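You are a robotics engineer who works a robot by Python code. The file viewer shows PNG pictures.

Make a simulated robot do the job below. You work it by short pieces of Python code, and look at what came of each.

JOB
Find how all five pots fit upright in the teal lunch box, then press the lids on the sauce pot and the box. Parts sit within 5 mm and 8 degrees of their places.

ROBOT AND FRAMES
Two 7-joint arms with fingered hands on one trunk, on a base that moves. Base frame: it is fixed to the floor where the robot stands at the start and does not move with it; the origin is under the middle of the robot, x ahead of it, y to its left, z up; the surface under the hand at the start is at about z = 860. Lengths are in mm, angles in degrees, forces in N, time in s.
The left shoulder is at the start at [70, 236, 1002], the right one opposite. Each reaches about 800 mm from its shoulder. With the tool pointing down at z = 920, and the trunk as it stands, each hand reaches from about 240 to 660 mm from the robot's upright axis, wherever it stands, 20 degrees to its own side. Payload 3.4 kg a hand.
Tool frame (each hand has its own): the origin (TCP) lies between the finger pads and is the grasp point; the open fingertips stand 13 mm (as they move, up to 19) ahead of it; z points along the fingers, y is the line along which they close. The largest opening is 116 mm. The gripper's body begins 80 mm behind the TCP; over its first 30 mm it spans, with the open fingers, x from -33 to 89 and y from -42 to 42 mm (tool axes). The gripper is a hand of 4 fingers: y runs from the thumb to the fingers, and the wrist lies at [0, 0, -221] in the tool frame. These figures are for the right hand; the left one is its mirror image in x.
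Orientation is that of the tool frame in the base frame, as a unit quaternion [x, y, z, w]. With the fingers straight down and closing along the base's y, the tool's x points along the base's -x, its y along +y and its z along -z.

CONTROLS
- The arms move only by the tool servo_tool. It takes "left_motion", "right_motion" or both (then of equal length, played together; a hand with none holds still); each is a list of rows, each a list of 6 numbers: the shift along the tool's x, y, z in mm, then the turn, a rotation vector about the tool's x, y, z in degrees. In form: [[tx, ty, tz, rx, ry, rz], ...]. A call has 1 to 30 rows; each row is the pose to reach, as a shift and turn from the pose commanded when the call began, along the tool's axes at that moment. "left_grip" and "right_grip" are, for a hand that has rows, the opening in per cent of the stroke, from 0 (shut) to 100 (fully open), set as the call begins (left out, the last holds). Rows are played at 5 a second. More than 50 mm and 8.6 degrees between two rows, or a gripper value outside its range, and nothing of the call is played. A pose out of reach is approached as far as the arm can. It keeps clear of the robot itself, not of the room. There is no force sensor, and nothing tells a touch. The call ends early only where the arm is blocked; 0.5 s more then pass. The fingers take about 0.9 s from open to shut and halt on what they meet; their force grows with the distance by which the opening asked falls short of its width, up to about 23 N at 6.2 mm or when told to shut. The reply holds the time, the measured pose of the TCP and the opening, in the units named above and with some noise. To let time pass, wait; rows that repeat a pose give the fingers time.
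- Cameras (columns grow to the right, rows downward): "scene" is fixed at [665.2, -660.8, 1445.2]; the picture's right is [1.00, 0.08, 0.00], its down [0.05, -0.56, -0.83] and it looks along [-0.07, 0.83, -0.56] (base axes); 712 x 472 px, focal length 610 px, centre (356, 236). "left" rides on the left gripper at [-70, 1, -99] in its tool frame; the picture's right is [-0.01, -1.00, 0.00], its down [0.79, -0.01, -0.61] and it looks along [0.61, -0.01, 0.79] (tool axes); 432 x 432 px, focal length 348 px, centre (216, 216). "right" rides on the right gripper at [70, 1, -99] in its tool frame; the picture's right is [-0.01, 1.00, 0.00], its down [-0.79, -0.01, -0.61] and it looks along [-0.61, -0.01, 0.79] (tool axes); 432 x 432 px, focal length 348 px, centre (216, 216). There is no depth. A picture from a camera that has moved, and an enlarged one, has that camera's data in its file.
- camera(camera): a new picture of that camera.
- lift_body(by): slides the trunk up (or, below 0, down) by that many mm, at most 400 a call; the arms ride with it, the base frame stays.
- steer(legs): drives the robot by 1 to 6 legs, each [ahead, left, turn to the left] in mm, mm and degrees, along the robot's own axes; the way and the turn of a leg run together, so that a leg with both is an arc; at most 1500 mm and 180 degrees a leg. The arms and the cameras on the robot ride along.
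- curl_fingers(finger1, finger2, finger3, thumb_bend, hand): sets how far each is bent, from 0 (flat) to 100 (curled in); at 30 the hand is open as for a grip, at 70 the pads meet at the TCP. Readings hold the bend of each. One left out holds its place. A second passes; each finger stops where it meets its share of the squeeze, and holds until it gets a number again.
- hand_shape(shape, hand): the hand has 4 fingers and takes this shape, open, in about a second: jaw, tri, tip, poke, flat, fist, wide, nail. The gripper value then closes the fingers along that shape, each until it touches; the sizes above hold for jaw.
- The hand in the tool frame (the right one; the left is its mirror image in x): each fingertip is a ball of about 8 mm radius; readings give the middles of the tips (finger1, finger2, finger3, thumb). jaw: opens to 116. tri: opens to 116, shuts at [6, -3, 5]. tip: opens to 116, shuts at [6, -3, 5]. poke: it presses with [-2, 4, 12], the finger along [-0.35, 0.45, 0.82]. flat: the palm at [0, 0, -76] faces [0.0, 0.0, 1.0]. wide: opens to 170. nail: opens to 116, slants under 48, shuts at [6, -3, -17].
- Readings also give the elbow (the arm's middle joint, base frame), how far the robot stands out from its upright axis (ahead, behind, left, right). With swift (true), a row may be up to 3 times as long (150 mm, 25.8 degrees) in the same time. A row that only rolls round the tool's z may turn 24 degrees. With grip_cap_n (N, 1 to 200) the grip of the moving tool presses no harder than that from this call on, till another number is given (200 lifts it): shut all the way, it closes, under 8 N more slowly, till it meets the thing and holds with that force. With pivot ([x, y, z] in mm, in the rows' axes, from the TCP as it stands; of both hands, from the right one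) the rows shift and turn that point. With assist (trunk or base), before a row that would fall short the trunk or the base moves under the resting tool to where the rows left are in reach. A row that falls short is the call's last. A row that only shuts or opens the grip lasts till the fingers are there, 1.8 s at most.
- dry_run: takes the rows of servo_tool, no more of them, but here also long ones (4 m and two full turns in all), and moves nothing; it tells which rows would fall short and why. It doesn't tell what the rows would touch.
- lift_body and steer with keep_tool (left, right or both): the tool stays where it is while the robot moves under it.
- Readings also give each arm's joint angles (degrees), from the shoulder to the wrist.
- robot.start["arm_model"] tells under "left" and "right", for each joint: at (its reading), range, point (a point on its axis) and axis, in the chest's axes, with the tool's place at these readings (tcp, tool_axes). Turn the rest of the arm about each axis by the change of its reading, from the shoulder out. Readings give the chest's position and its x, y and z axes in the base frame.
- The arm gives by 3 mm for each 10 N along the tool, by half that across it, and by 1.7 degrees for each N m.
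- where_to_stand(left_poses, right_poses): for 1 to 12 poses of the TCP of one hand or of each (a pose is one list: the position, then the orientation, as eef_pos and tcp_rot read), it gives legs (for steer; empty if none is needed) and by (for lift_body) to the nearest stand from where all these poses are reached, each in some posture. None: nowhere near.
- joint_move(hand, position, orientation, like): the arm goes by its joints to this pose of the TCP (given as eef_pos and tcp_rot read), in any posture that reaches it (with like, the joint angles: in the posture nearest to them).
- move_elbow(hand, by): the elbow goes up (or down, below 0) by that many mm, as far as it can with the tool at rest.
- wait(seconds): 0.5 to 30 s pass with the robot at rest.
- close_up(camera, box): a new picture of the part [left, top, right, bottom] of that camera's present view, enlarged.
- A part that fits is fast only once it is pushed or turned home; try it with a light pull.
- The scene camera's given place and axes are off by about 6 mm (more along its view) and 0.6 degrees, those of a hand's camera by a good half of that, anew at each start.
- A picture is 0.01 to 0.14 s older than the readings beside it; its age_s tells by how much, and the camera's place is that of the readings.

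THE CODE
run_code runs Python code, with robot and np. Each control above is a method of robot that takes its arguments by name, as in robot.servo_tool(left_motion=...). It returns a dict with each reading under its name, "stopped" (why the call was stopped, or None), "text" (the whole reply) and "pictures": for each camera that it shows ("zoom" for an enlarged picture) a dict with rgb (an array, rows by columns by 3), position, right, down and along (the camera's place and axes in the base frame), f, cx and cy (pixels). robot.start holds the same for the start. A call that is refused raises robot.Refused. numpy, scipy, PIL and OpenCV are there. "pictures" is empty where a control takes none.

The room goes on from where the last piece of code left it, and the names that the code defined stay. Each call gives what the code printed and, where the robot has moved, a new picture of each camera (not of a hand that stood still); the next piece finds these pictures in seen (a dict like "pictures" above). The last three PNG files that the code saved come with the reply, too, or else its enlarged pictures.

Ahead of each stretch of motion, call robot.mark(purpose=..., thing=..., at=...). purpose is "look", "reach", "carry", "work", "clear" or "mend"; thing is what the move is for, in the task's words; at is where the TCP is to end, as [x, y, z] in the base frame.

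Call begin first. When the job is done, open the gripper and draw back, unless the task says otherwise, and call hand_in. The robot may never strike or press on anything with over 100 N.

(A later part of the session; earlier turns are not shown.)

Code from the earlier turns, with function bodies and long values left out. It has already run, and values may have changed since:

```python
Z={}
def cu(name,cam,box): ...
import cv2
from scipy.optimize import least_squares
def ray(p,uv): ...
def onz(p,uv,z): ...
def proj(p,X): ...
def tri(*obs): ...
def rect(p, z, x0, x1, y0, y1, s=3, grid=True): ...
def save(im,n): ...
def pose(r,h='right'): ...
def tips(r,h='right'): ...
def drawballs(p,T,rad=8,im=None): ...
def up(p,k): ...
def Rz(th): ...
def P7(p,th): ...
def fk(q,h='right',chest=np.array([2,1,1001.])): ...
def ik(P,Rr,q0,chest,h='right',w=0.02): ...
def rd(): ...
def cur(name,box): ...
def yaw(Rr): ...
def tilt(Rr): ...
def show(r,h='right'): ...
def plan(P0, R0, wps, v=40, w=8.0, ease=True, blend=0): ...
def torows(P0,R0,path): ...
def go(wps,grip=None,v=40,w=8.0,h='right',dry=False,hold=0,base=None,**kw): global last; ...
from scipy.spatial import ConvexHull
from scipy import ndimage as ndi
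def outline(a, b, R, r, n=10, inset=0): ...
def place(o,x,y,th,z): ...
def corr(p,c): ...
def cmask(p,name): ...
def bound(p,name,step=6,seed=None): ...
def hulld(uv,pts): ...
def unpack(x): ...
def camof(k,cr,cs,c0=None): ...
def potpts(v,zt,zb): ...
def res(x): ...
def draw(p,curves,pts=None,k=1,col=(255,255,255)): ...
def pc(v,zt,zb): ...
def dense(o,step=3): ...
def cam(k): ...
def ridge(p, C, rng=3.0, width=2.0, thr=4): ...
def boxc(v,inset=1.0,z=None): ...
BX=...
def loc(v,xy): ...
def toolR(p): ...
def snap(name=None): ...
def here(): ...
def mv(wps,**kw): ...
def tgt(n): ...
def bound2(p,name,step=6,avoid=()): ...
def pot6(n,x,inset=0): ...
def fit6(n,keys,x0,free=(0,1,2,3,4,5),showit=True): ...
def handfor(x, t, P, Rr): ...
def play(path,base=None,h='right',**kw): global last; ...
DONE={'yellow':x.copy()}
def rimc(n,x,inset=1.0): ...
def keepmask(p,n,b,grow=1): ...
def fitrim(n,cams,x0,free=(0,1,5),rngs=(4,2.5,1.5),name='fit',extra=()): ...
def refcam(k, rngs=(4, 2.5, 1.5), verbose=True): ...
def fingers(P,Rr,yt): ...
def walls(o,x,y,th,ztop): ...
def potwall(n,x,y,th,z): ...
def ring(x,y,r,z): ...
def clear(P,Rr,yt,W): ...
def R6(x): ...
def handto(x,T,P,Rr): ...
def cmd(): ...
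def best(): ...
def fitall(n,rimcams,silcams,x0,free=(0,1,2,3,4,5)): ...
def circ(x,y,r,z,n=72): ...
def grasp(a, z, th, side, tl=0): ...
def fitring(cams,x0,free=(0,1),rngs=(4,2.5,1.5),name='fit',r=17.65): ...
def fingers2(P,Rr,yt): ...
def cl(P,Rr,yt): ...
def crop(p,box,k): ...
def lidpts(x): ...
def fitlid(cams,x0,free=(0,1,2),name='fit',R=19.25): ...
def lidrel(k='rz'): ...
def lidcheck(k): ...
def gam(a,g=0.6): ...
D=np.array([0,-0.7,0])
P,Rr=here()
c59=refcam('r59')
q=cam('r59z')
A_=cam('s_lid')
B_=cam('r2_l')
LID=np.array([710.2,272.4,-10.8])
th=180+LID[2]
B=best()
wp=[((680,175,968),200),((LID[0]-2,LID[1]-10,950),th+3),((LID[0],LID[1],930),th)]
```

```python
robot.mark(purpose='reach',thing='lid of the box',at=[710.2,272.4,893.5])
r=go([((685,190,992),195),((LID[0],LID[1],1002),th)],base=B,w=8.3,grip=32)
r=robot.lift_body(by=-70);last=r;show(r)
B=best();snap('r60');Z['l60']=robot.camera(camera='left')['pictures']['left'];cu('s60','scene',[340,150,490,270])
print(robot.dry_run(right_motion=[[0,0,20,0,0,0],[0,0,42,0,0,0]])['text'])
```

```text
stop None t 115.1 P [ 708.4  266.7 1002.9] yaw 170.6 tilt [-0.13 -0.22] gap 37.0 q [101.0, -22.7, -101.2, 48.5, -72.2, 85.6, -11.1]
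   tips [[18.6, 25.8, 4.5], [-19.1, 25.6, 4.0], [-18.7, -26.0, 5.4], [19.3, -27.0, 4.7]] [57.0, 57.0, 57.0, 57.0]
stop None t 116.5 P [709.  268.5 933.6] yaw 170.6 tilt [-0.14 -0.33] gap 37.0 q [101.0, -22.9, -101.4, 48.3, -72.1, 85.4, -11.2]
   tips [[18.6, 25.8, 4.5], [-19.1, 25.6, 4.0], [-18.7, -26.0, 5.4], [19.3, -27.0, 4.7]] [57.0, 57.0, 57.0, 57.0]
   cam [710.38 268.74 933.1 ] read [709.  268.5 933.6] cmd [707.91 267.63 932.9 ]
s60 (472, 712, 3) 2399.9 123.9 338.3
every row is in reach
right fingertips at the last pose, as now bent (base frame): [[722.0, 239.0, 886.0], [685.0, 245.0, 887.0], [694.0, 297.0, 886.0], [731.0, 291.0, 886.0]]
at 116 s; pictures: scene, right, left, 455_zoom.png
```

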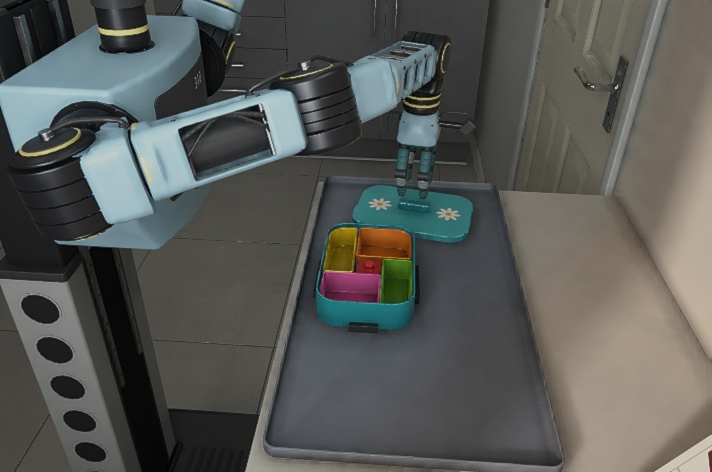

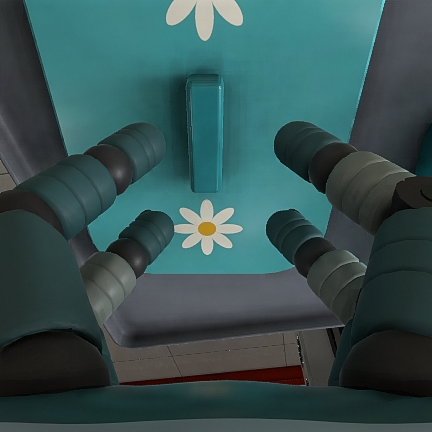

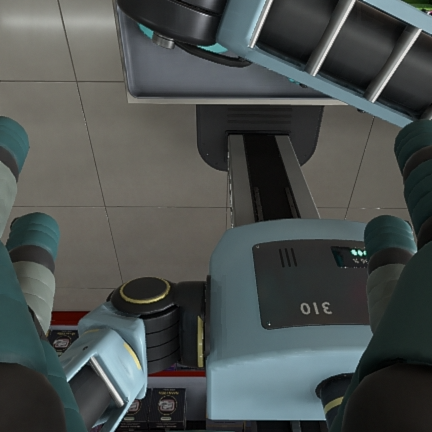

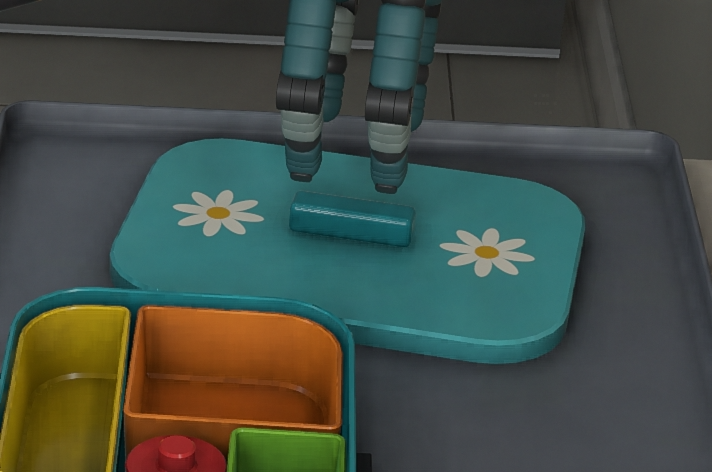

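```python
def blid(x,S):
    # x: top centre, tilt, yaw of the long axis; S: length, width, radius, height
    o=outline(S[0],S[1],[S[2]]*4,0);o2=outline(S[0],S[1],[S[2]]*4,0,inset=1.2);Rr=R6(x)
    return [Rr.apply(np.c_[q,np.full(len(q),z)])+x[:3] for q,z in ((o2,0),(o,-1.2),(o,-S[3]))]
def tealedge(p,X,rng=3.0):
    uv=proj(p,X);h=uv[ConvexHull(uv).vertices];pts=dense(h,7.0);im=p['rgb'].astype(np.float32);H,W=im.shape[:2]
    k=p['f']/np.linalg.norm(X.mean(0)-p['position']);m=rng*k+2;out=[]
    T_=(im[...,1]+im[...,2])/2-im[...,0];c=h.mean(0)
    for i in range(len(pts)):
        t=pts[(i+1)%len(pts)]-pts[i-1];t/=np.linalg.norm(t);nn=np.array([-t[1],t[0]]);nn*=np.sign(nn@(pts[i]-c))
        if not(m<pts[i,0]<W-m and m<pts[i,1]<H-m): continue
        s=np.arange(-m,m,.25);xy=pts[i]+s[:,None]*nn-.5
        v=ndi.map_coordinates(T_,[xy[:,1],xy[:,0]],order=1)
        if v[:4].mean()<25 or v[-4:].mean()>14: continue
        gq=-ndi.gaussian_filter1d(v,2,order=1);wv=np.maximum(gq-0.6*gq.max(),0);out.append(pts[i]+nn*(wv@s)/wv.sum())
    return np.array(out).reshape(-1,2)
def flowers(p):
    hsv=cv2.cvtColor(np.ascontiguousarray(p['rgb']),cv2.COLOR_RGB2HSV);m=(hsv[...,0]>12)&(hsv[...,0]<30)&(hsv[...,1]>130)&(hsv[...,2]>60)
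    lab,n=ndi.label(m);return np.array([np.array(ndi.center_of_mass(lab==i))[::-1]+.5 for i in range(1,n+1) if (lab==i).sum()>25]).reshape(-1,2)
def fitblid(cams,x0,S0,free=(0,1,2,5),fitS=False,name='fit',rngs=(4,2.5,1.5)):
    x=np.array(x0,float);S=np.array(S0,float);free=list(free)
    FL=lambda z,S: R6(z).apply([[S[4],0,0.2],[-S[4],0,0.2]])+z[:3]
    for rng in rngs:
        ob=[(p,tealedge(p,np.vstack(blid(x,S)),rng)) for p in cams];fo=[]
        for p in cams:
            F=flowers(p);uv=proj(p,FL(x,S));k=p['f']/np.linalg.norm(x[:3]-p['position'])
            for j in range(2):
                if len(F):
                    dd=np.linalg.norm(F-uv[j],axis=1)
                    if dd.min()<(rng+2)*k: fo.append((p,j,F[dd.argmin()],k))
        xs=x.copy()
        def f(y):
            z=xs.copy();z[free]=y[:len(free)];Sx=y[len(free):] if fitS else S;X=np.vstack(blid(z,Sx))
            return np.concatenate([hulld(proj(p,X),b)*np.linalg.norm(z[:3]-p['position'])/p['f'] for p,b in ob if len(b)]+[(proj(p,FL(z,Sx))[j]-u)/k*2 for p,j,u,k in fo]+[(y[:len(free)]-np.array(x0)[free])*0.05])
        s=least_squares(f,np.r_[x[free],S] if fitS else x[free],loss='cauchy',f_scale=0.6);x[free]=s.x[:len(free)]
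        if fitS: S=s.x[len(free):]
    print('box lid',x,S,[len(b) for p,b in ob],len(fo),'med',np.median(np.abs(s.fun)).round(2))
    if name:
        ims=[draw(p,blid(x,S)[1:],b) for p,b in ob]
        save(np.hstack([cv2.resize(i,(int(i.shape[1]*600/i.shape[0]),600),interpolation=cv2.INTER_CUBIC) for i in ims]),name)
    return x,S
xb,SL=fitblid([cam('s60'),cam('r2_l'),cam('r60')],[710.2,272.4,876.3,0,0,-10.8],[203,143,33,11,62],fitS=True)
xr,_=fitblid([cam('r60')],xb,SL,free=(0,1,2,5),name=None)
P,Rr=here();print(Rr.inv().apply(xr[:3]-P),xr[5]+180-yaw(Rr))
print(robot.dry_run(right_motion=[[0,-3,15,0,0,1],[0,-4.5,30,0,0,1.4],[0,-4.5,41,0,0,1.4]])['text'])
```

```text
box lid [710.37 274.85 873.85   0.     0.   -10.27] [205.04 145.64  35.89  10.62  62.06] [133, 121, 74] 5 med 0.27
box lid [710.58 274.97 873.73   0.     0.   -10.45] [205.04 145.64  35.89  10.62  62.06] [74] 1 med 0.05
[-0.83 -6.43 59.35] -0.9568377446911995
every row is in reach
right fingertips at the last pose, as now bent (base frame): [[722.0, 243.0, 887.0], [685.0, 250.0, 888.0], [695.0, 302.0, 887.0], [732.0, 295.0, 887.0]]
at 116 s; pictures: scene
```

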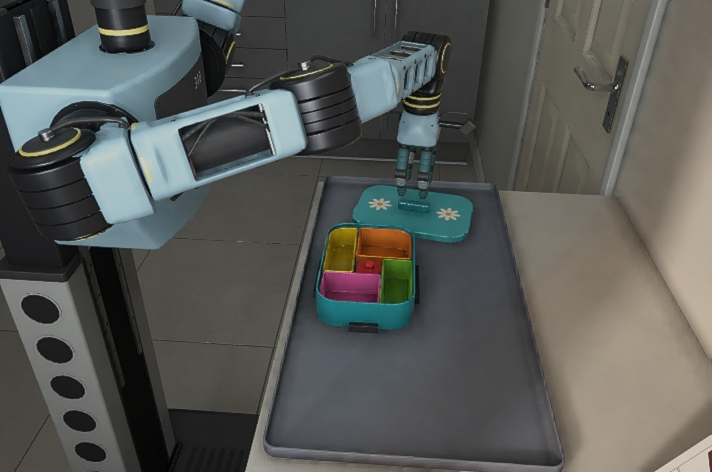

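```python
r=robot.servo_tool(right_motion=[[-0.3,-2,7,0,0,0.3],[-0.6,-4.5,20,0,0,0.8],[-0.8,-6.2,33,0,0,1],[-0.8,-6.2,41.5,0,0,1]]);last=r;show(r)
snap('r61');P,Rr=here();xr,_=fitblid([cam('r61')],xb,SL,free=(0,1,2,5),name='a');print(Rr.inv().apply(xr[:3]-P),xr[5]+180-yaw(Rr))
```

```text
stop None t 118.4 P [707.6 271.9 906.8] yaw 169.4 tilt [-0.22  0.14] gap 37.0 q [91.9, -22.8, -93.4, 47.7, -85.8, 88.0, -9.1]
   tips [[18.6, 25.8, 4.5], [-19.1, 25.6, 4.0], [-18.7, -26.0, 5.4], [19.3, -27.0, 4.7]] [57.0, 57.0, 57.0, 57.0]
box lid [710.75 274.09 872.81   0.     0.   -10.41] [205.04 145.64  35.89  10.62  62.06] [78] 1 med 0.04
[ 1.3  -2.66 32.81] 0.10782878257916195
at 118 s; pictures: scene, right, a.png
```

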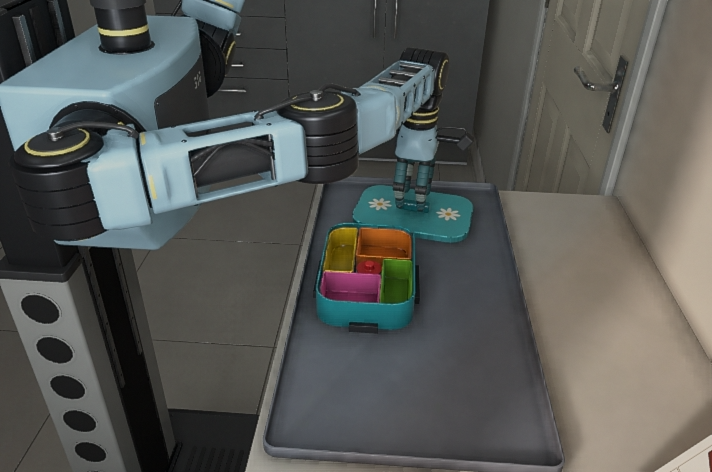

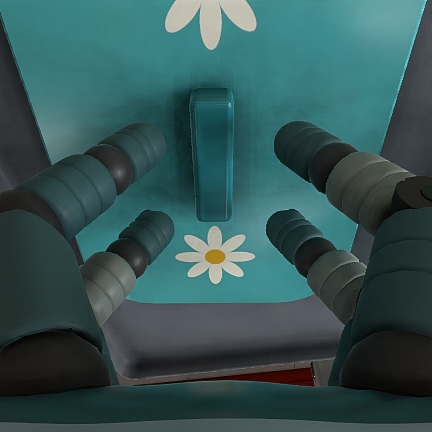

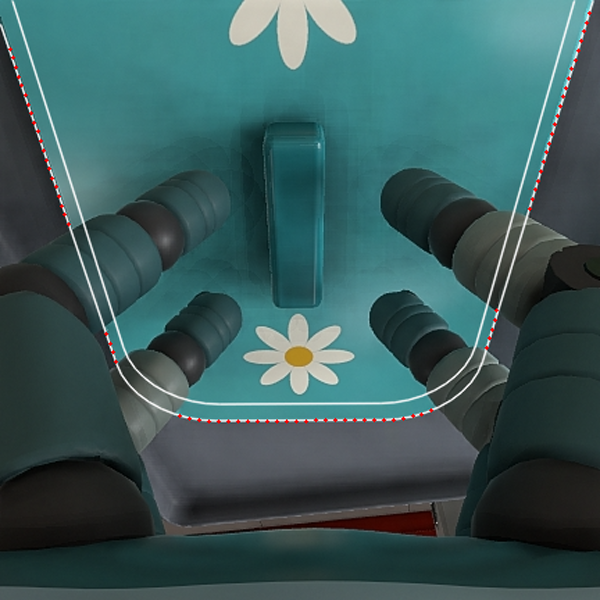

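```python
print(last['text'])
print(cmd())
print(robot.dry_run(right_motion=[[1.3,-1.5,8,0,0,0],[1.3,-1.5,15,0,0,0]])['text'])
```

```text
t: 118.4
left_eef_pos: [648.5, 252.2, 1305.2]
left_tcp_rot: [0.0, 1.0, -0.001, -0.001]
left_finger_gap: 115.8
left_shape: jaw
left_bend: [30.0, 30.0, 30.0, 30.0]
left_fingertips: [[-19.0, 65.4, 5.1], [18.4, 65.7, 5.2], [18.9, -66.1, 5.2], [-19.1, -66.1, 4.3]]
left_joint angles: [161.4, 21.4, -123.7, 68.6, -30.3, 115.1, -49.4]
left_elbow: [435.2, 411.4, 1376.2]
right_eef_pos: [707.6, 271.9, 906.8]
right_tcp_rot: [0.996, -0.092, -0.002, -0.001]
right_finger_gap: 37.0
right_shape: tip
right_bend: [57.0, 57.0, 57.0, 57.0]
right_fingertips: [[18.6, 25.8, 4.5], [-19.1, 25.6, 4.0], [-18.7, -26.0, 5.4], [19.3, -27.0, 4.7]]
right_joint angles: [91.9, -22.8, -93.4, 47.7, -85.8, 88.0, -9.1]
right_elbow: [577.2, -8.8, 1137.0]
right hand out of reach, approached as far as the arm can: row 3 (row 3: joint 2 at its end (1 is at the shoulder); short by 7.0 mm and 0.0 degrees)
right joints allow a turn about the tool's z of: [180.0, -160.0]
trunk travel left (down, up): [-638.0, 302.0]
robot x, y, heading: [262.2, 98.6, -0.2]
stands out: [538.0, 263.0, 393.0, 304.0]
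chest position: [269.1, 99.8, 1132.1]
chest axes: [[1.0, -0.0017, -0.0026], [0.0017, 1.0, -0.0013], [0.0026, 0.0013, 1.0]]
[708.17 271.1  906.9 ]
every row is in reach
right fingertips at the last pose, as now bent (base frame): [[724.0, 243.0, 887.0], [686.0, 250.0, 888.0], [696.0, 302.0, 887.0], [733.0, 295.0, 887.0]]
at 118 s; pictures: scene
```

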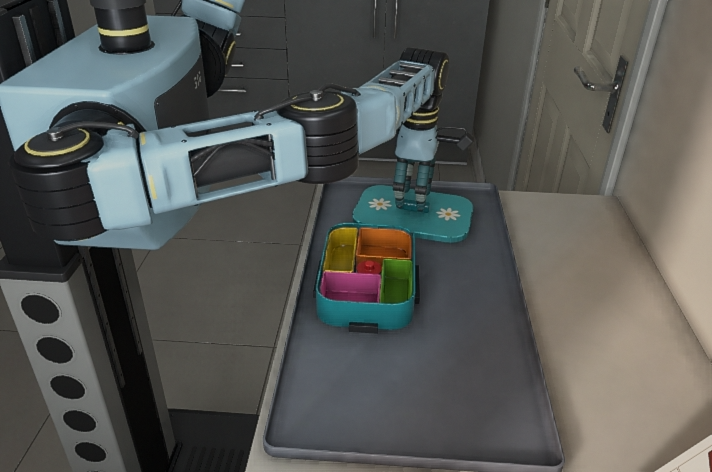

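```python
r=robot.lift_body(by=-15);last=r;show(r)
snap('r62');P,Rr=here();xr,_=fitblid([cam('r62')],xb,SL,free=(0,1,2,5),name=None);rel=Rr.inv().apply(xr[:3]-P);print(rel)
assert 15.5<rel[2]<19.5
r=robot.servo_tool(right_motion=[[0,0,0,0,0,0]],right_grip=0,grip_cap_n=200);last=r;show(r)
snap('r63');P,Rr=here();x63,_=fitblid([cam('r63')],xr,SL,free=(0,1,2,5),name='a');print(Rr.inv().apply(x63[:3]-P),x63[5]+180-yaw(Rr))
```

```text
stop None t 119.4 P [706.2 271.2 893.3] yaw 169.4 tilt [-0.1   0.12] gap 37.0 q [90.8, -22.7, -92.4, 47.8, -87.5, 88.3, -9.0]
   tips [[18.6, 25.8, 4.5], [-19.1, 25.6, 4.0], [-18.7, -26.0, 5.4], [19.3, -27.0, 4.7]] [57.0, 57.0, 57.0, 57.0]
box lid [711.14 273.45 874.7    0.     0.   -10.23] [205.04 145.64  35.89  10.62  62.06] [58] 1 med 0.05
[ 1.75 -2.97 17.74]
stop None t 120.8 P [706.3 271.  893.4] yaw 169.4 tilt [-0.1   0.12] gap 15.6 q [90.9, -22.7, -92.4, 47.8, -87.5, 88.4, -9.0]
   tips [[19.6, 15.0, 5.5], [-18.9, 14.0, 5.1], [-19.3, -16.3, 5.2], [18.9, -17.9, 5.2]] [65.0, 66.0, 65.0, 63.0]
box lid [710.71 270.7  874.65   0.     0.   -10.44] [205.04 145.64  35.89  10.62  62.06] [52] 1 med 0.04
[ 1.61 -0.54 17.83] 0.005379531980651109
at 121 s; pictures: scene, right, left, a.png
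```

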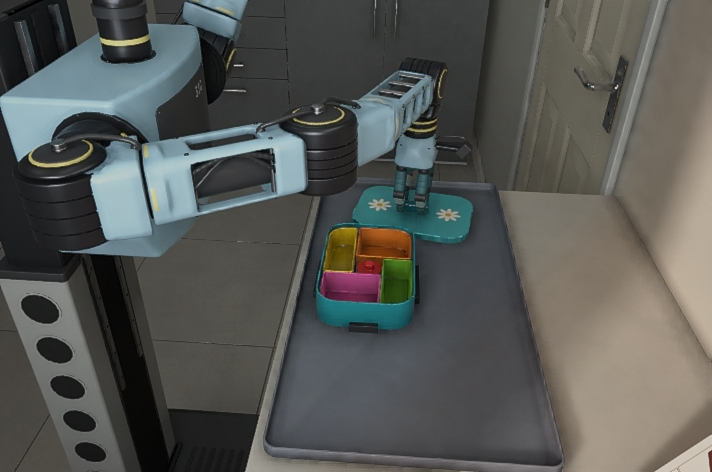

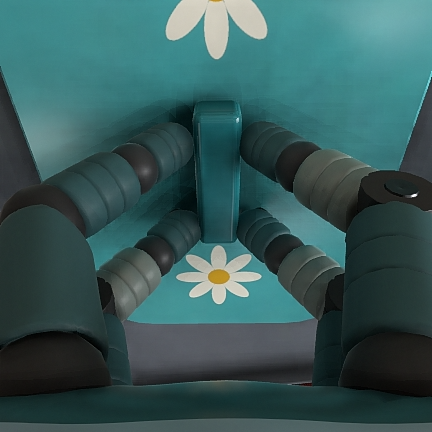

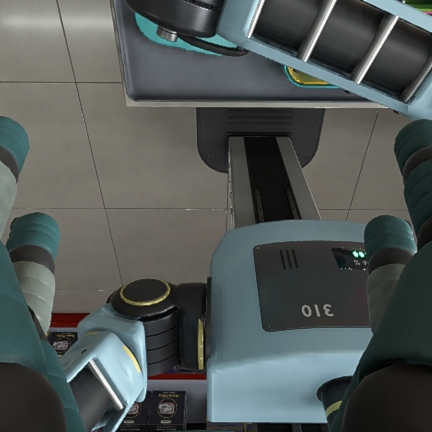

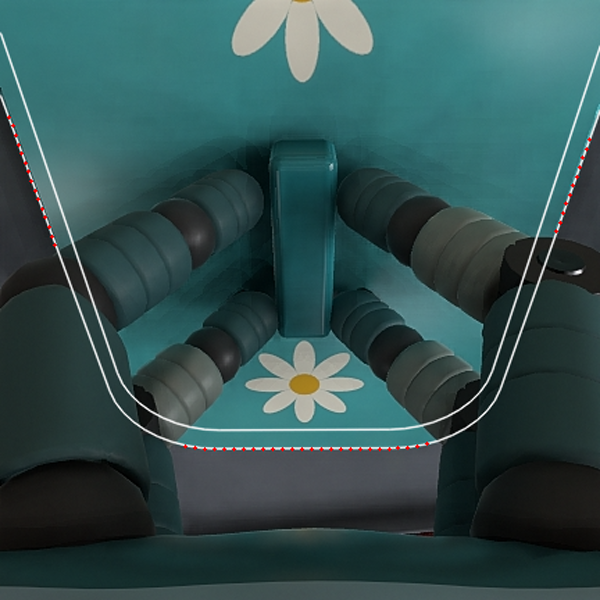

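```python
robot.mark(purpose='carry',thing='lid of the box',at=[640,62,930])
P,Rr=here()
r=play([(P+dd,Rr) for dd in ([0,-0.5,3],[-0.5,-2,9],[-1.5,-5,18],[-3,-9,28])]);print([l for l in r['text'].split('\n') if 'reach' in l])
snap('r64');P,Rr=here();cu('s64','scene',[340,160,490,270])
x64,_=fitblid([cam('r64')],x63+[-3,-9,28,0,0,0],SL,free=(0,1,2,3,4,5),name='a');print(Rr.inv().apply(x64[:3]-P),x64[5]+180-yaw(Rr))
save(Z['s64']['rgb'],'b')
```

```text
stop None t 122.2 P [702.6 262.7 920. ] yaw 169.4 tilt [-0.1   0.12] gap 15.1 q [93.8, -19.4, -90.3, 53.3, -86.2, 90.7, -6.7]
   tips [[19.4, 10.5, 3.9], [-18.5, 12.9, 3.8], [-19.3, -13.8, 4.4], [18.7, -14.2, 3.5]] [68.0, 67.0, 66.0, 64.0]
   by camera [704.99 261.89 918.87] yaw 169.40 [-0.12  0.13]
[]
s64 (472, 712, 3) 2618.1 102.8 326.1
box lid [706.96 262.35 901.92   0.35  -0.3   -9.  ] [205.04 145.64  35.89  10.62  62.06] [45] 1 med 0.04
[ 1.89 -0.78 16.94] 1.5998540071489629
at 122 s; pictures: scene, right, a.png, b.png
```

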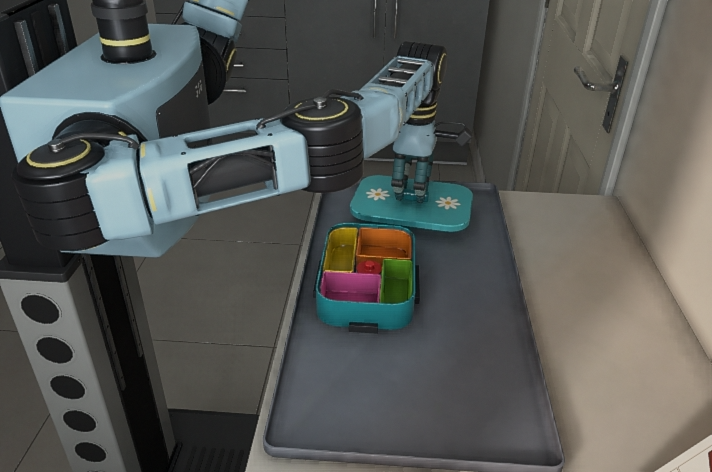

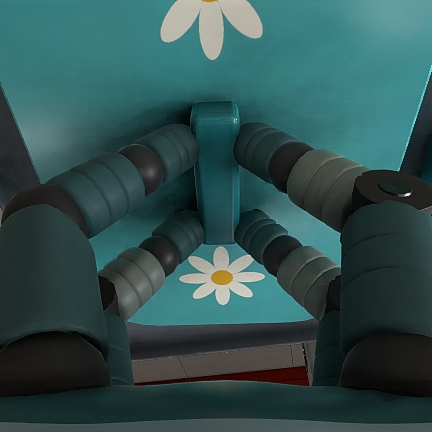

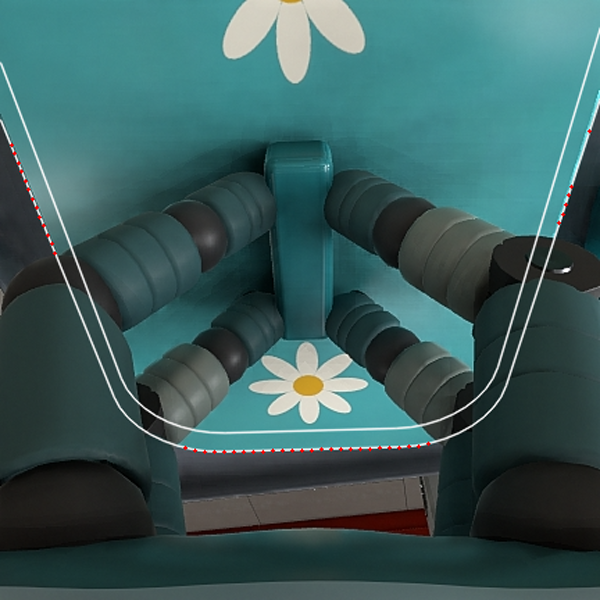

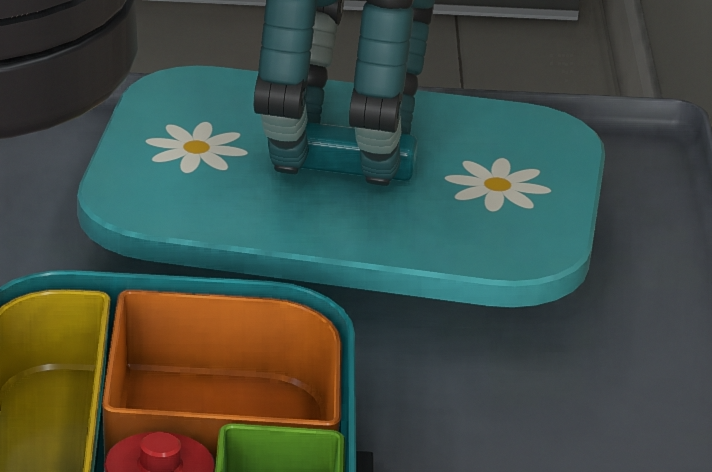

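```python
P,Rr=here();LT=np.array([BX[0],BX[1],930.0,0,0,BX[2]-90]);xx=x64.copy();xx[3:5]*=0.5
Pn,Rn=handto(xx,LT,P,Rr);print(Pn,yaw(Rn),tilt(Rn))
r=robot.lift_body(by=85);last=r
B=best()
r=go([((675,175,990),135),(Pn+[2,12,18],yaw(Rn)+3),(Pn,Rn)],base=B,v=30,w=7.5)
B=best();snap('r65');cu('s65','scene',[300,190,440,335]);Z['l65']=robot.camera(camera='left')['pictures']['left']
P,Rr=here();x65,_=fitblid([cam('r65')],LT,SL,free=(0,1,2,3,4,5),name='a');print(Rr.inv().apply(x65[:3]-P),x65[5]+180-yaw(Rr))
xs,_=fitblid([cam('s65')],LT,SL,free=(0,1,5),name='b')
cu('l65z','left',[250,0,432,110]);save(up(Z['l65z'],2)['rgb'],'c')
```

```text
[639.29  65.51 946.95] 88.86834528186813 [-0.09  0.26]
   cam [ 707.1   261.64 1004.22] read [ 704.7  263.3 1004. ] cmd [ 703.48  262.88 1004.9 ]
stop None t 127.7 P [639.9  65.5 948. ] yaw 89.2 tilt [0.16 0.16] gap 15.2 q [90.9, 26.4, -96.3, 113.5, -91.8, 84.0, 88.0]
   tips [[19.4, 10.5, 3.9], [-18.5, 12.9, 3.8], [-19.3, -13.8, 4.4], [18.7, -14.2, 3.5]] [68.0, 67.0, 67.0, 64.0]
   cam [640.27  64.98 947.75] read [639.9  65.5 948. ] cmd [638.35  65.58 947.9 ]
s65 (472, 712, 3) 1986.2 310.4 149.7
box lid [641.14  63.42 930.54  -0.09  -0.39 -89.03] [205.04 145.64  35.89  10.62  62.06] [52] 1 med 0.02
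[ 1.61 -0.9  17.2 ] 1.8414507015765622
box lid [641.47  64.55 930.     0.     0.   -88.86] [205.04 145.64  35.89  10.62  62.06] [112] 2 med 0.1
l65z (432, 432, 3) 825.2 -80.7 512.7
at 128 s; pictures: scene, right, left, a.png, b.png, c.png
```

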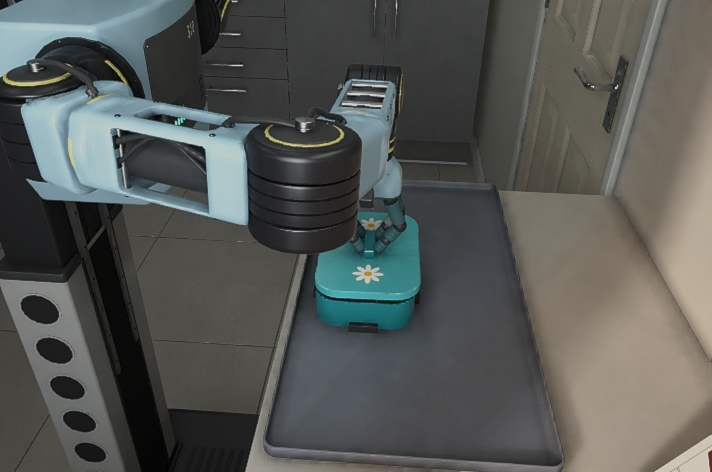

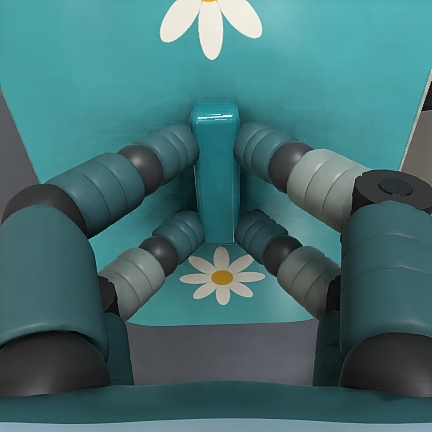

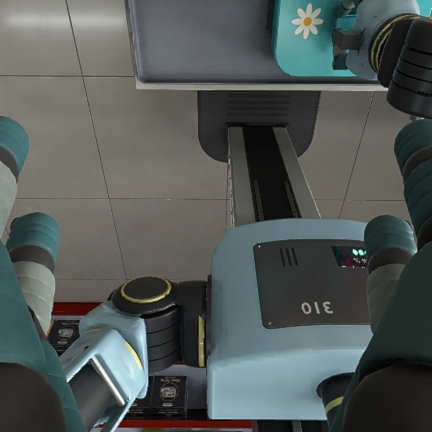

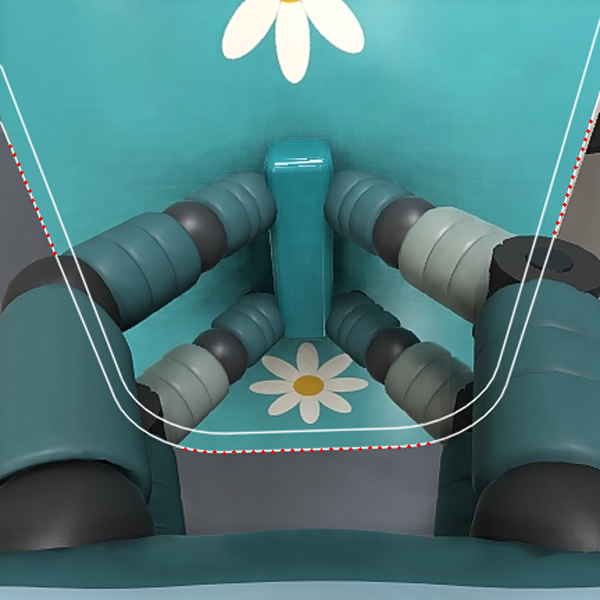

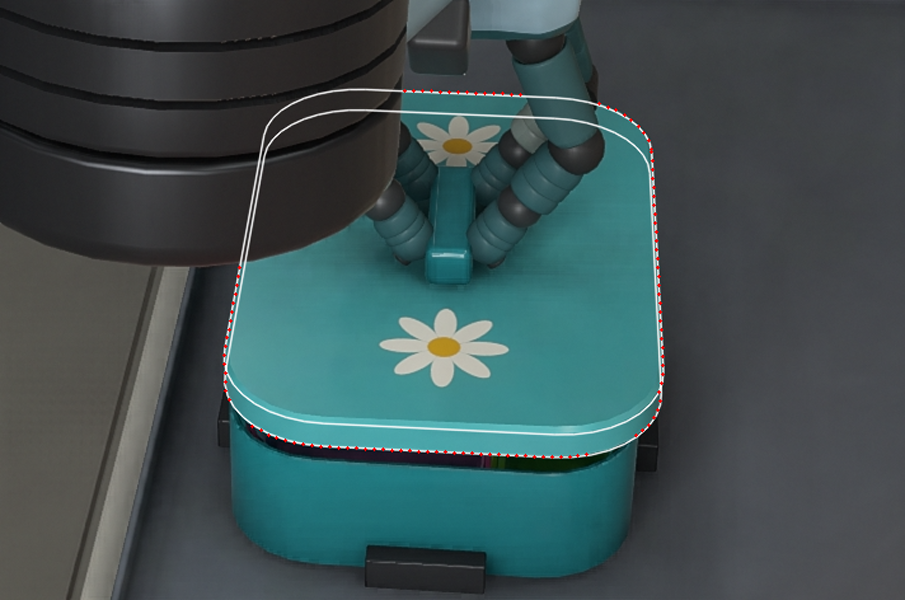

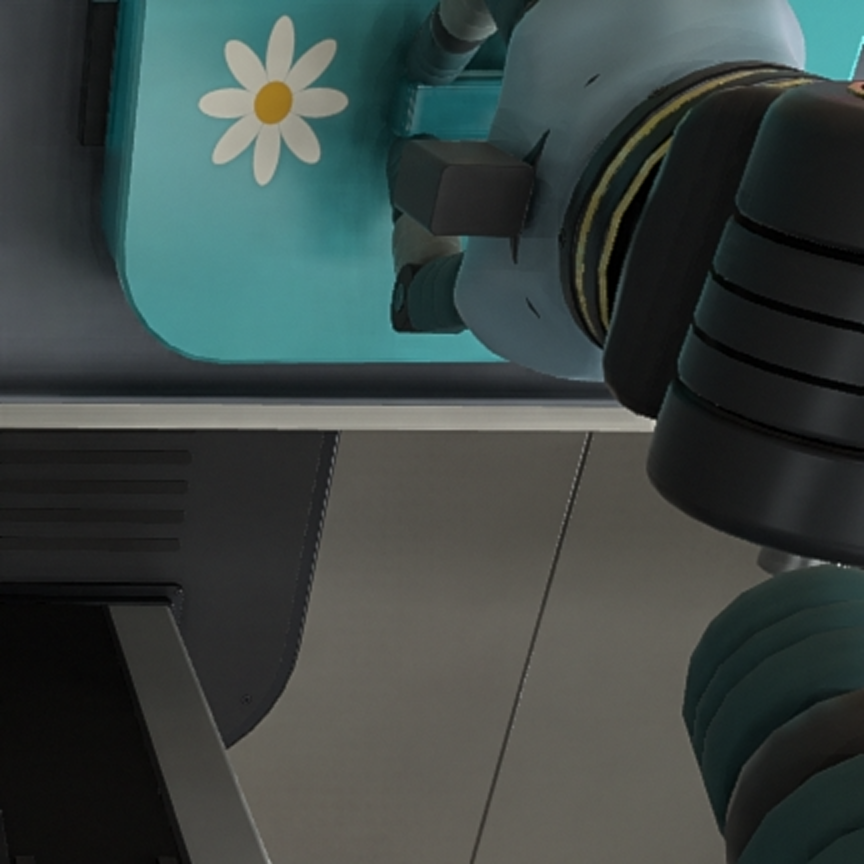

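```python
cu('l66','left',[255,0,345,90]);pl=Z['l66']
q=up(pl,2);a=draw(q,[boxc(BX,0,864.5)]+blid(np.array([641.4,64.4,930.1,0,0,-88.9]),SL)[1:])
save(np.hstack([gam(q['rgb']),gam(a)]),'a')
print(flowers(pl)*2,proj(q,R6(xs).apply([[-SL[4],0,0]])+xs[:3]))
# the box in the scene picture: has it stayed where it was?
q=cam('s65');save(gam(draw(q,[boxc(BX,0,864.5),boxc(BX,0)],k=1.8),0.8),'b')
```

```text
l66 (432, 432, 3) 1668.6 -187.2 1036.8
[[504.97 208.  ]] [[478.36 214.52]]
at 128 s; pictures: a.png, b.png
```

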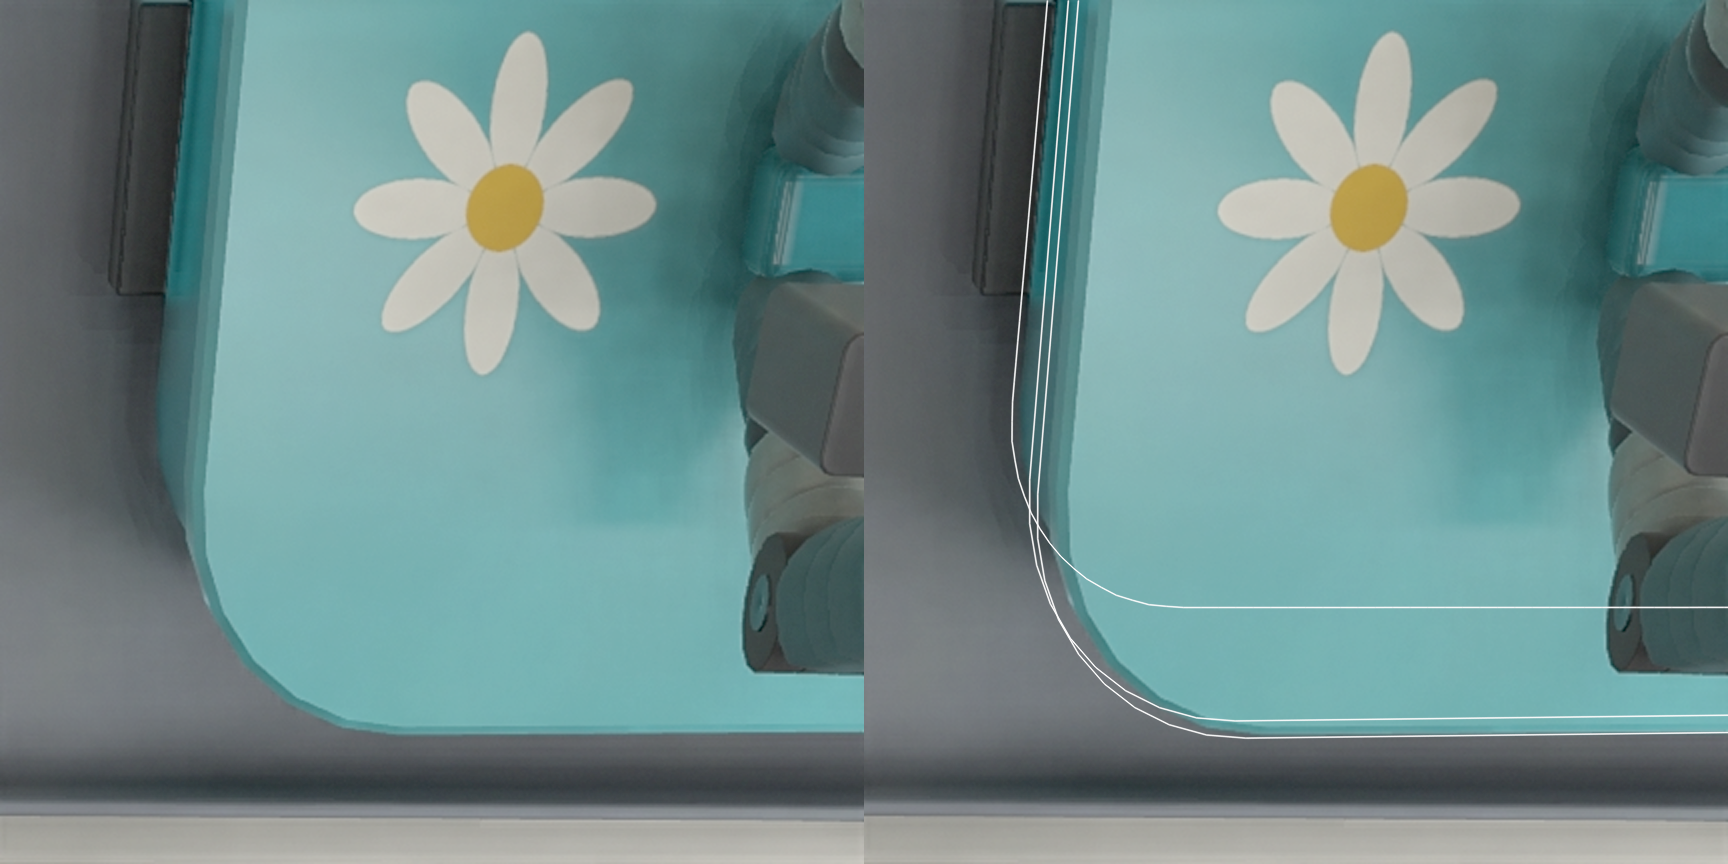

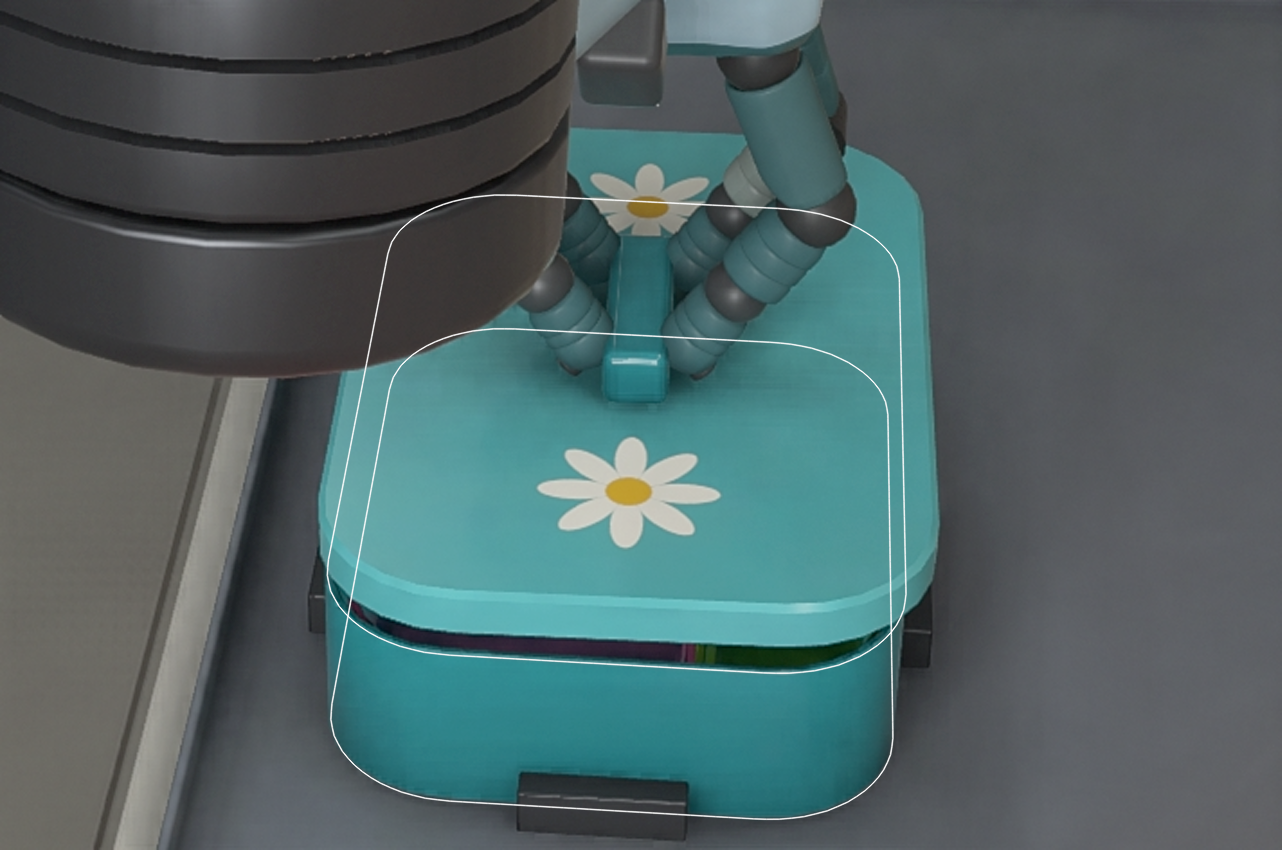

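```python
x=np.array([641.4,63.2,930.8,0,-0.3,-88.92]);T=np.array([BX[0],BX[1],930.8,0,0,BX[2]-90])
P,Rr=here();Pn,Rn=handto(x,T,P,Rr);print(Pn-P)
r=play([(Pn+[0,0,dz],Rn) for dz in (0,-4,-8,-11,-14,-17,-19.5)])
def boxcheck(k,z):
    B=best();snap('r'+k);cu('s'+k,'scene',[300,200,440,340]);P,Rr=here()
    T=np.array([BX[0],BX[1],z,0,0,BX[2]-90])
    xh,_=fitblid([cam('r'+k)],T,SL,free=(0,1,2,3,4,5),name=None);print('in hand',Rr.inv().apply(xh[:3]-P))
    xs,_=fitblid([cam('s'+k)],T,SL,free=(0,2,3,4,5),name=None)
    save(draw(cam('s'+k),[boxc(BX,0,864.5)],k=1.8),'a');return xs
xs=boxcheck('67',912)
```

```text
[-1.28  0.49  0.01]
stop None t 129.4 P [637.6  66.5 930.7] yaw 88.5 tilt [-0.48  0.17] gap 15.2 q [89.1, 26.3, -97.8, 113.1, -93.7, 82.5, 88.6]
   tips [[19.4, 10.5, 3.9], [-18.5, 12.9, 3.8], [-18.5, -13.1, 4.3], [18.7, -14.2, 3.5]] [68.0, 67.0, 67.0, 64.0]
   by camera [639.12  64.72 928.78] yaw 88.32 [-0.39  0.25]
   cam [639.12  64.72 928.78] read [637.6  66.5 930.7] cmd [637.56  66.29 928.63]
s67 (472, 712, 3) 2057.1 308.8 121.4
box lid [639.82  63.25 911.66   0.28  -0.4  -90.05] [205.04 145.64  35.89  10.62  62.06] [54] 1 med 0.03
in hand [ 1.52 -0.86 17.11]
box lid [639.55  63.68 913.21   0.29  -0.27 -89.63] [205.04 145.64  35.89  10.62  62.06] [75] 2 med 0.07
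at 129 s; pictures: scene, right, a.png
```

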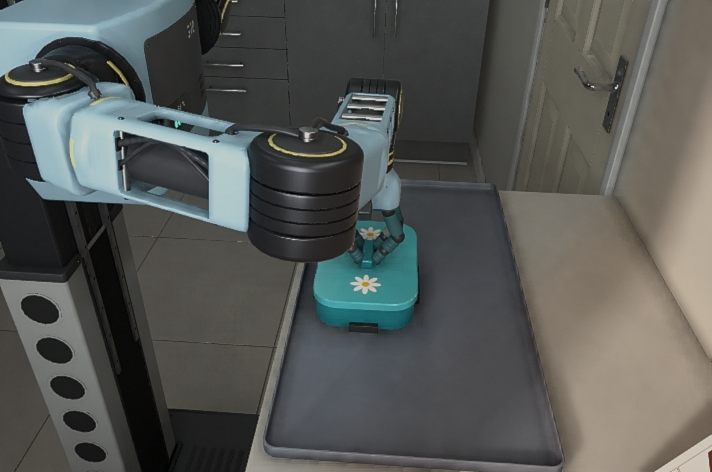

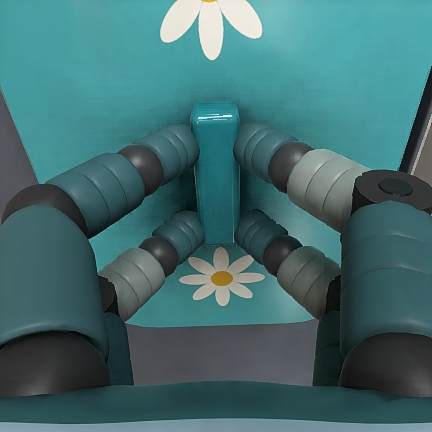

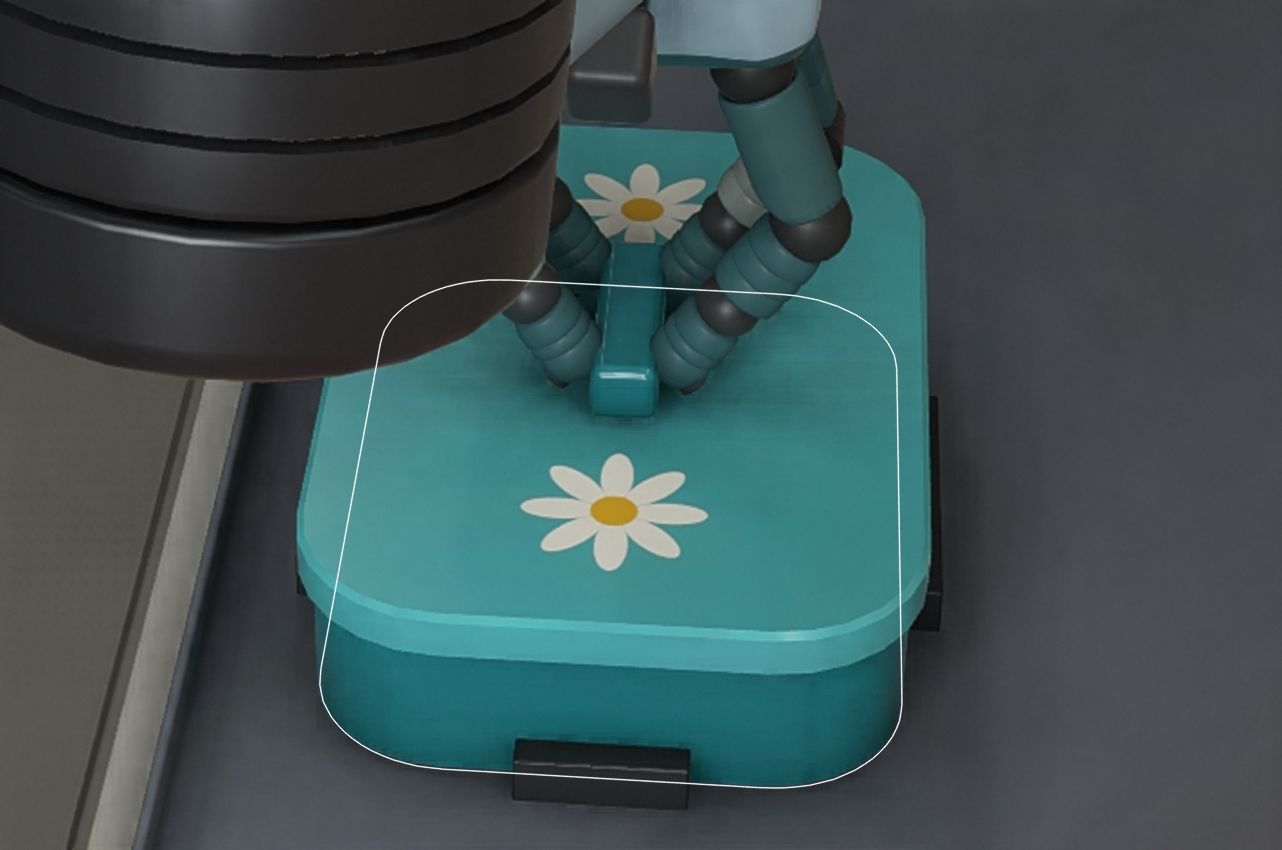

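```python
robot.mark(purpose='work',thing='lid of the box',at=[638,65,928])
P,Rr=here()
r=play([(P+[0,0,dz],Rr) for dz in (-3,-6,-9,-12,-13.5,-13.5,-13.5)])
xs=boxcheck('68',912)
```

```text
stop None t 131.0 P [638.   67.3 927.5] yaw 88.4 tilt [0.08 0.24] gap 17.2 q [88.7, 26.1, -98.1, 112.6, -94.4, 82.1, 88.5]
   tips [[18.1, 10.9, 2.9], [-19.4, 12.4, 3.0], [-18.5, -13.1, 4.3], [18.7, -14.2, 3.5]] [68.0, 68.0, 67.0, 63.0]
   by camera [638.47  65.21 927.73] yaw 88.38 [-0.03  0.36]
   cam [638.47  65.21 927.73] read [638.   67.3 927.5] cmd [637.49  65.23 915.17]
s68 (472, 712, 3) 2057.1 308.8 121.4
box lid [639.45  63.61 912.33   0.07  -0.1  -89.95] [205.04 145.64  35.89  10.62  62.06] [52] 1 med 0.03
in hand [ 1.67 -1.03 15.39]
box lid [639.69  63.68 912.78  -0.09  -0.04 -89.63] [205.04 145.64  35.89  10.62  62.06] [76] 2 med 0.11
at 131 s; pictures: scene, a.png
```

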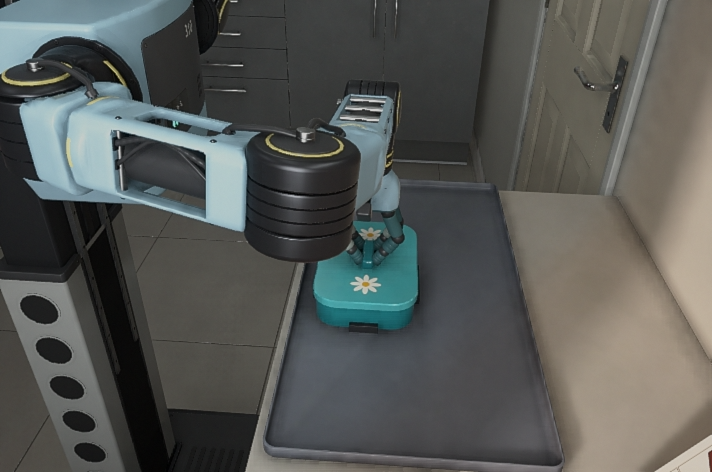

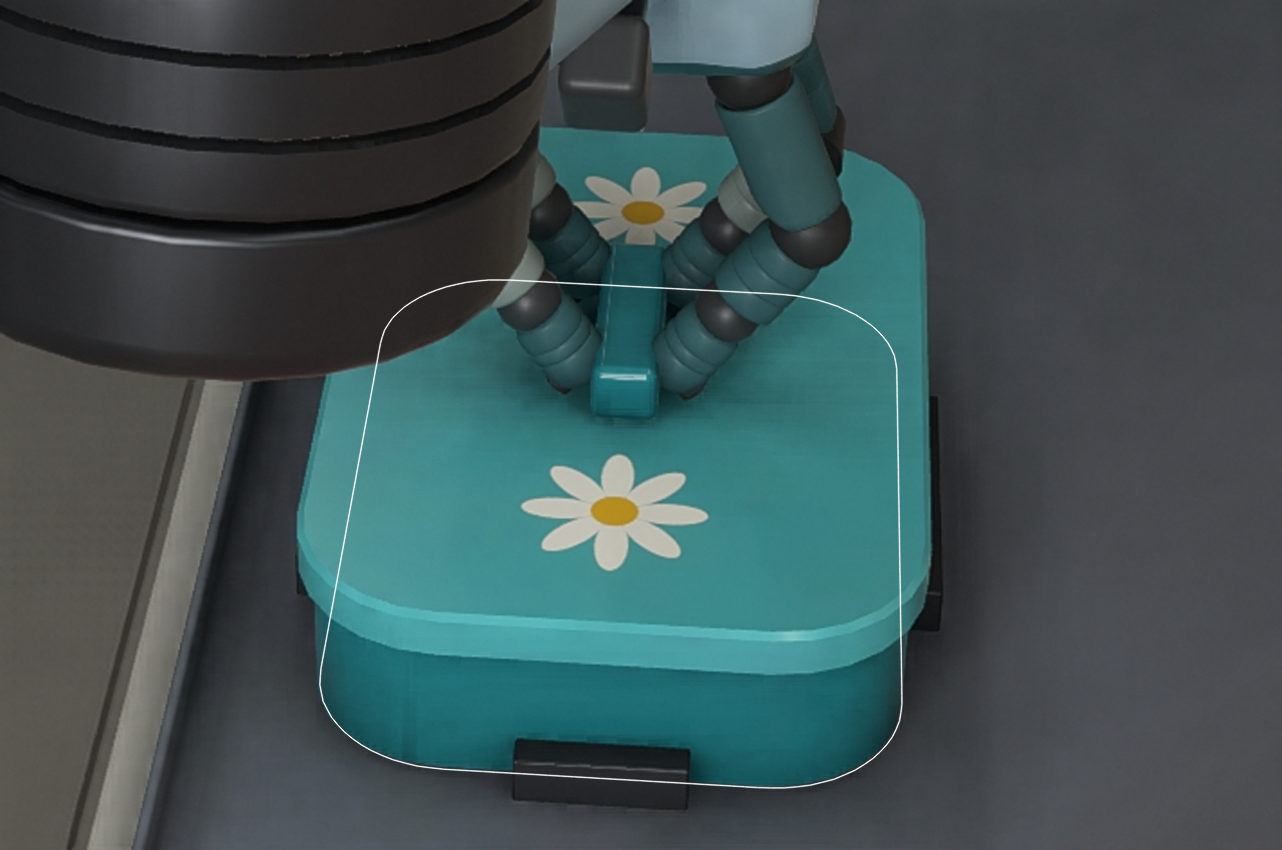

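```python
P,Rr=here()
r=play([(P+[0,0,dz],Rr) for dz in (6,12,16,18.5)])
xs=boxcheck('69',913)
A1=crop(Z['s68'],(160,300,540,460),3)['rgb'];A2=crop(Z['s69'],(160,300,540,460),3)['rgb']
save(np.vstack([gam(A1,0.7),gam(A2,0.7)]),'b')
for k in ('s68','s69'):
    im=Z[k]['rgb'].astype(float);T_=(im[...,1]+im[...,2])/2-im[...,0];G_=im[...,1]
    out=[]
    for u in (250,420):
        v=ndi.gaussian_filter1d(T_[410:455,u-8:u+8].mean(1),1,order=1);w=np.maximum(-v+0.6*v.min(),0);bot=410+(w@np.arange(45))/w.sum()
        v=ndi.gaussian_filter1d(G_[352:385,u-8:u+8].mean(1),1,order=1);w=np.maximum(-v+0.6*v.min(),0);sk=352+(w@np.arange(33))/w.sum()
        out+=[round(bot,1),round(sk,1)]
    print(k,'box bottom, skirt edge (px)',out)
```

```text
stop None t 132.3 P [637.3  67.  933.8] yaw 88.4 tilt [-0.48  0.49] gap 16.7 q [89.3, 26.6, -97.3, 113.5, -93.4, 82.9, 88.6]
   tips [[19.1, 12.2, 4.9], [-19.0, 12.0, 4.3], [-18.5, -13.1, 4.3], [18.7, -14.2, 3.5]] [68.0, 67.0, 67.0, 63.0]
   by camera [638.17  65.43 933.  ] yaw 88.45 [-0.44  0.42]
   cam [638.17  65.43 933.  ] read [637.3  67.  933.8] cmd [637.76  65.81 934.01]
s69 (472, 712, 3) 2057.1 308.8 121.4
box lid [639.    64.12 916.15   1.14  -0.9  -89.88] [205.04 145.64  35.89  10.62  62.06] [54] 1 med 0.03
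in hand [ 1.41 -1.   16.83]
box lid [638.71  63.68 916.35   1.17  -0.65 -89.53] [205.04 145.64  35.89  10.62  62.06] [74] 2 med 0.09
s68 box bottom, skirt edge (px) [np.float64(425.7), np.float64(363.7), np.float64(436.2), np.float64(373.7)]
s69 box bottom, skirt edge (px) [np.float64(422.5), np.float64(361.7), np.float64(431.0), np.float64(369.7)]
at 132 s; pictures: scene, right, a.png, b.png
```

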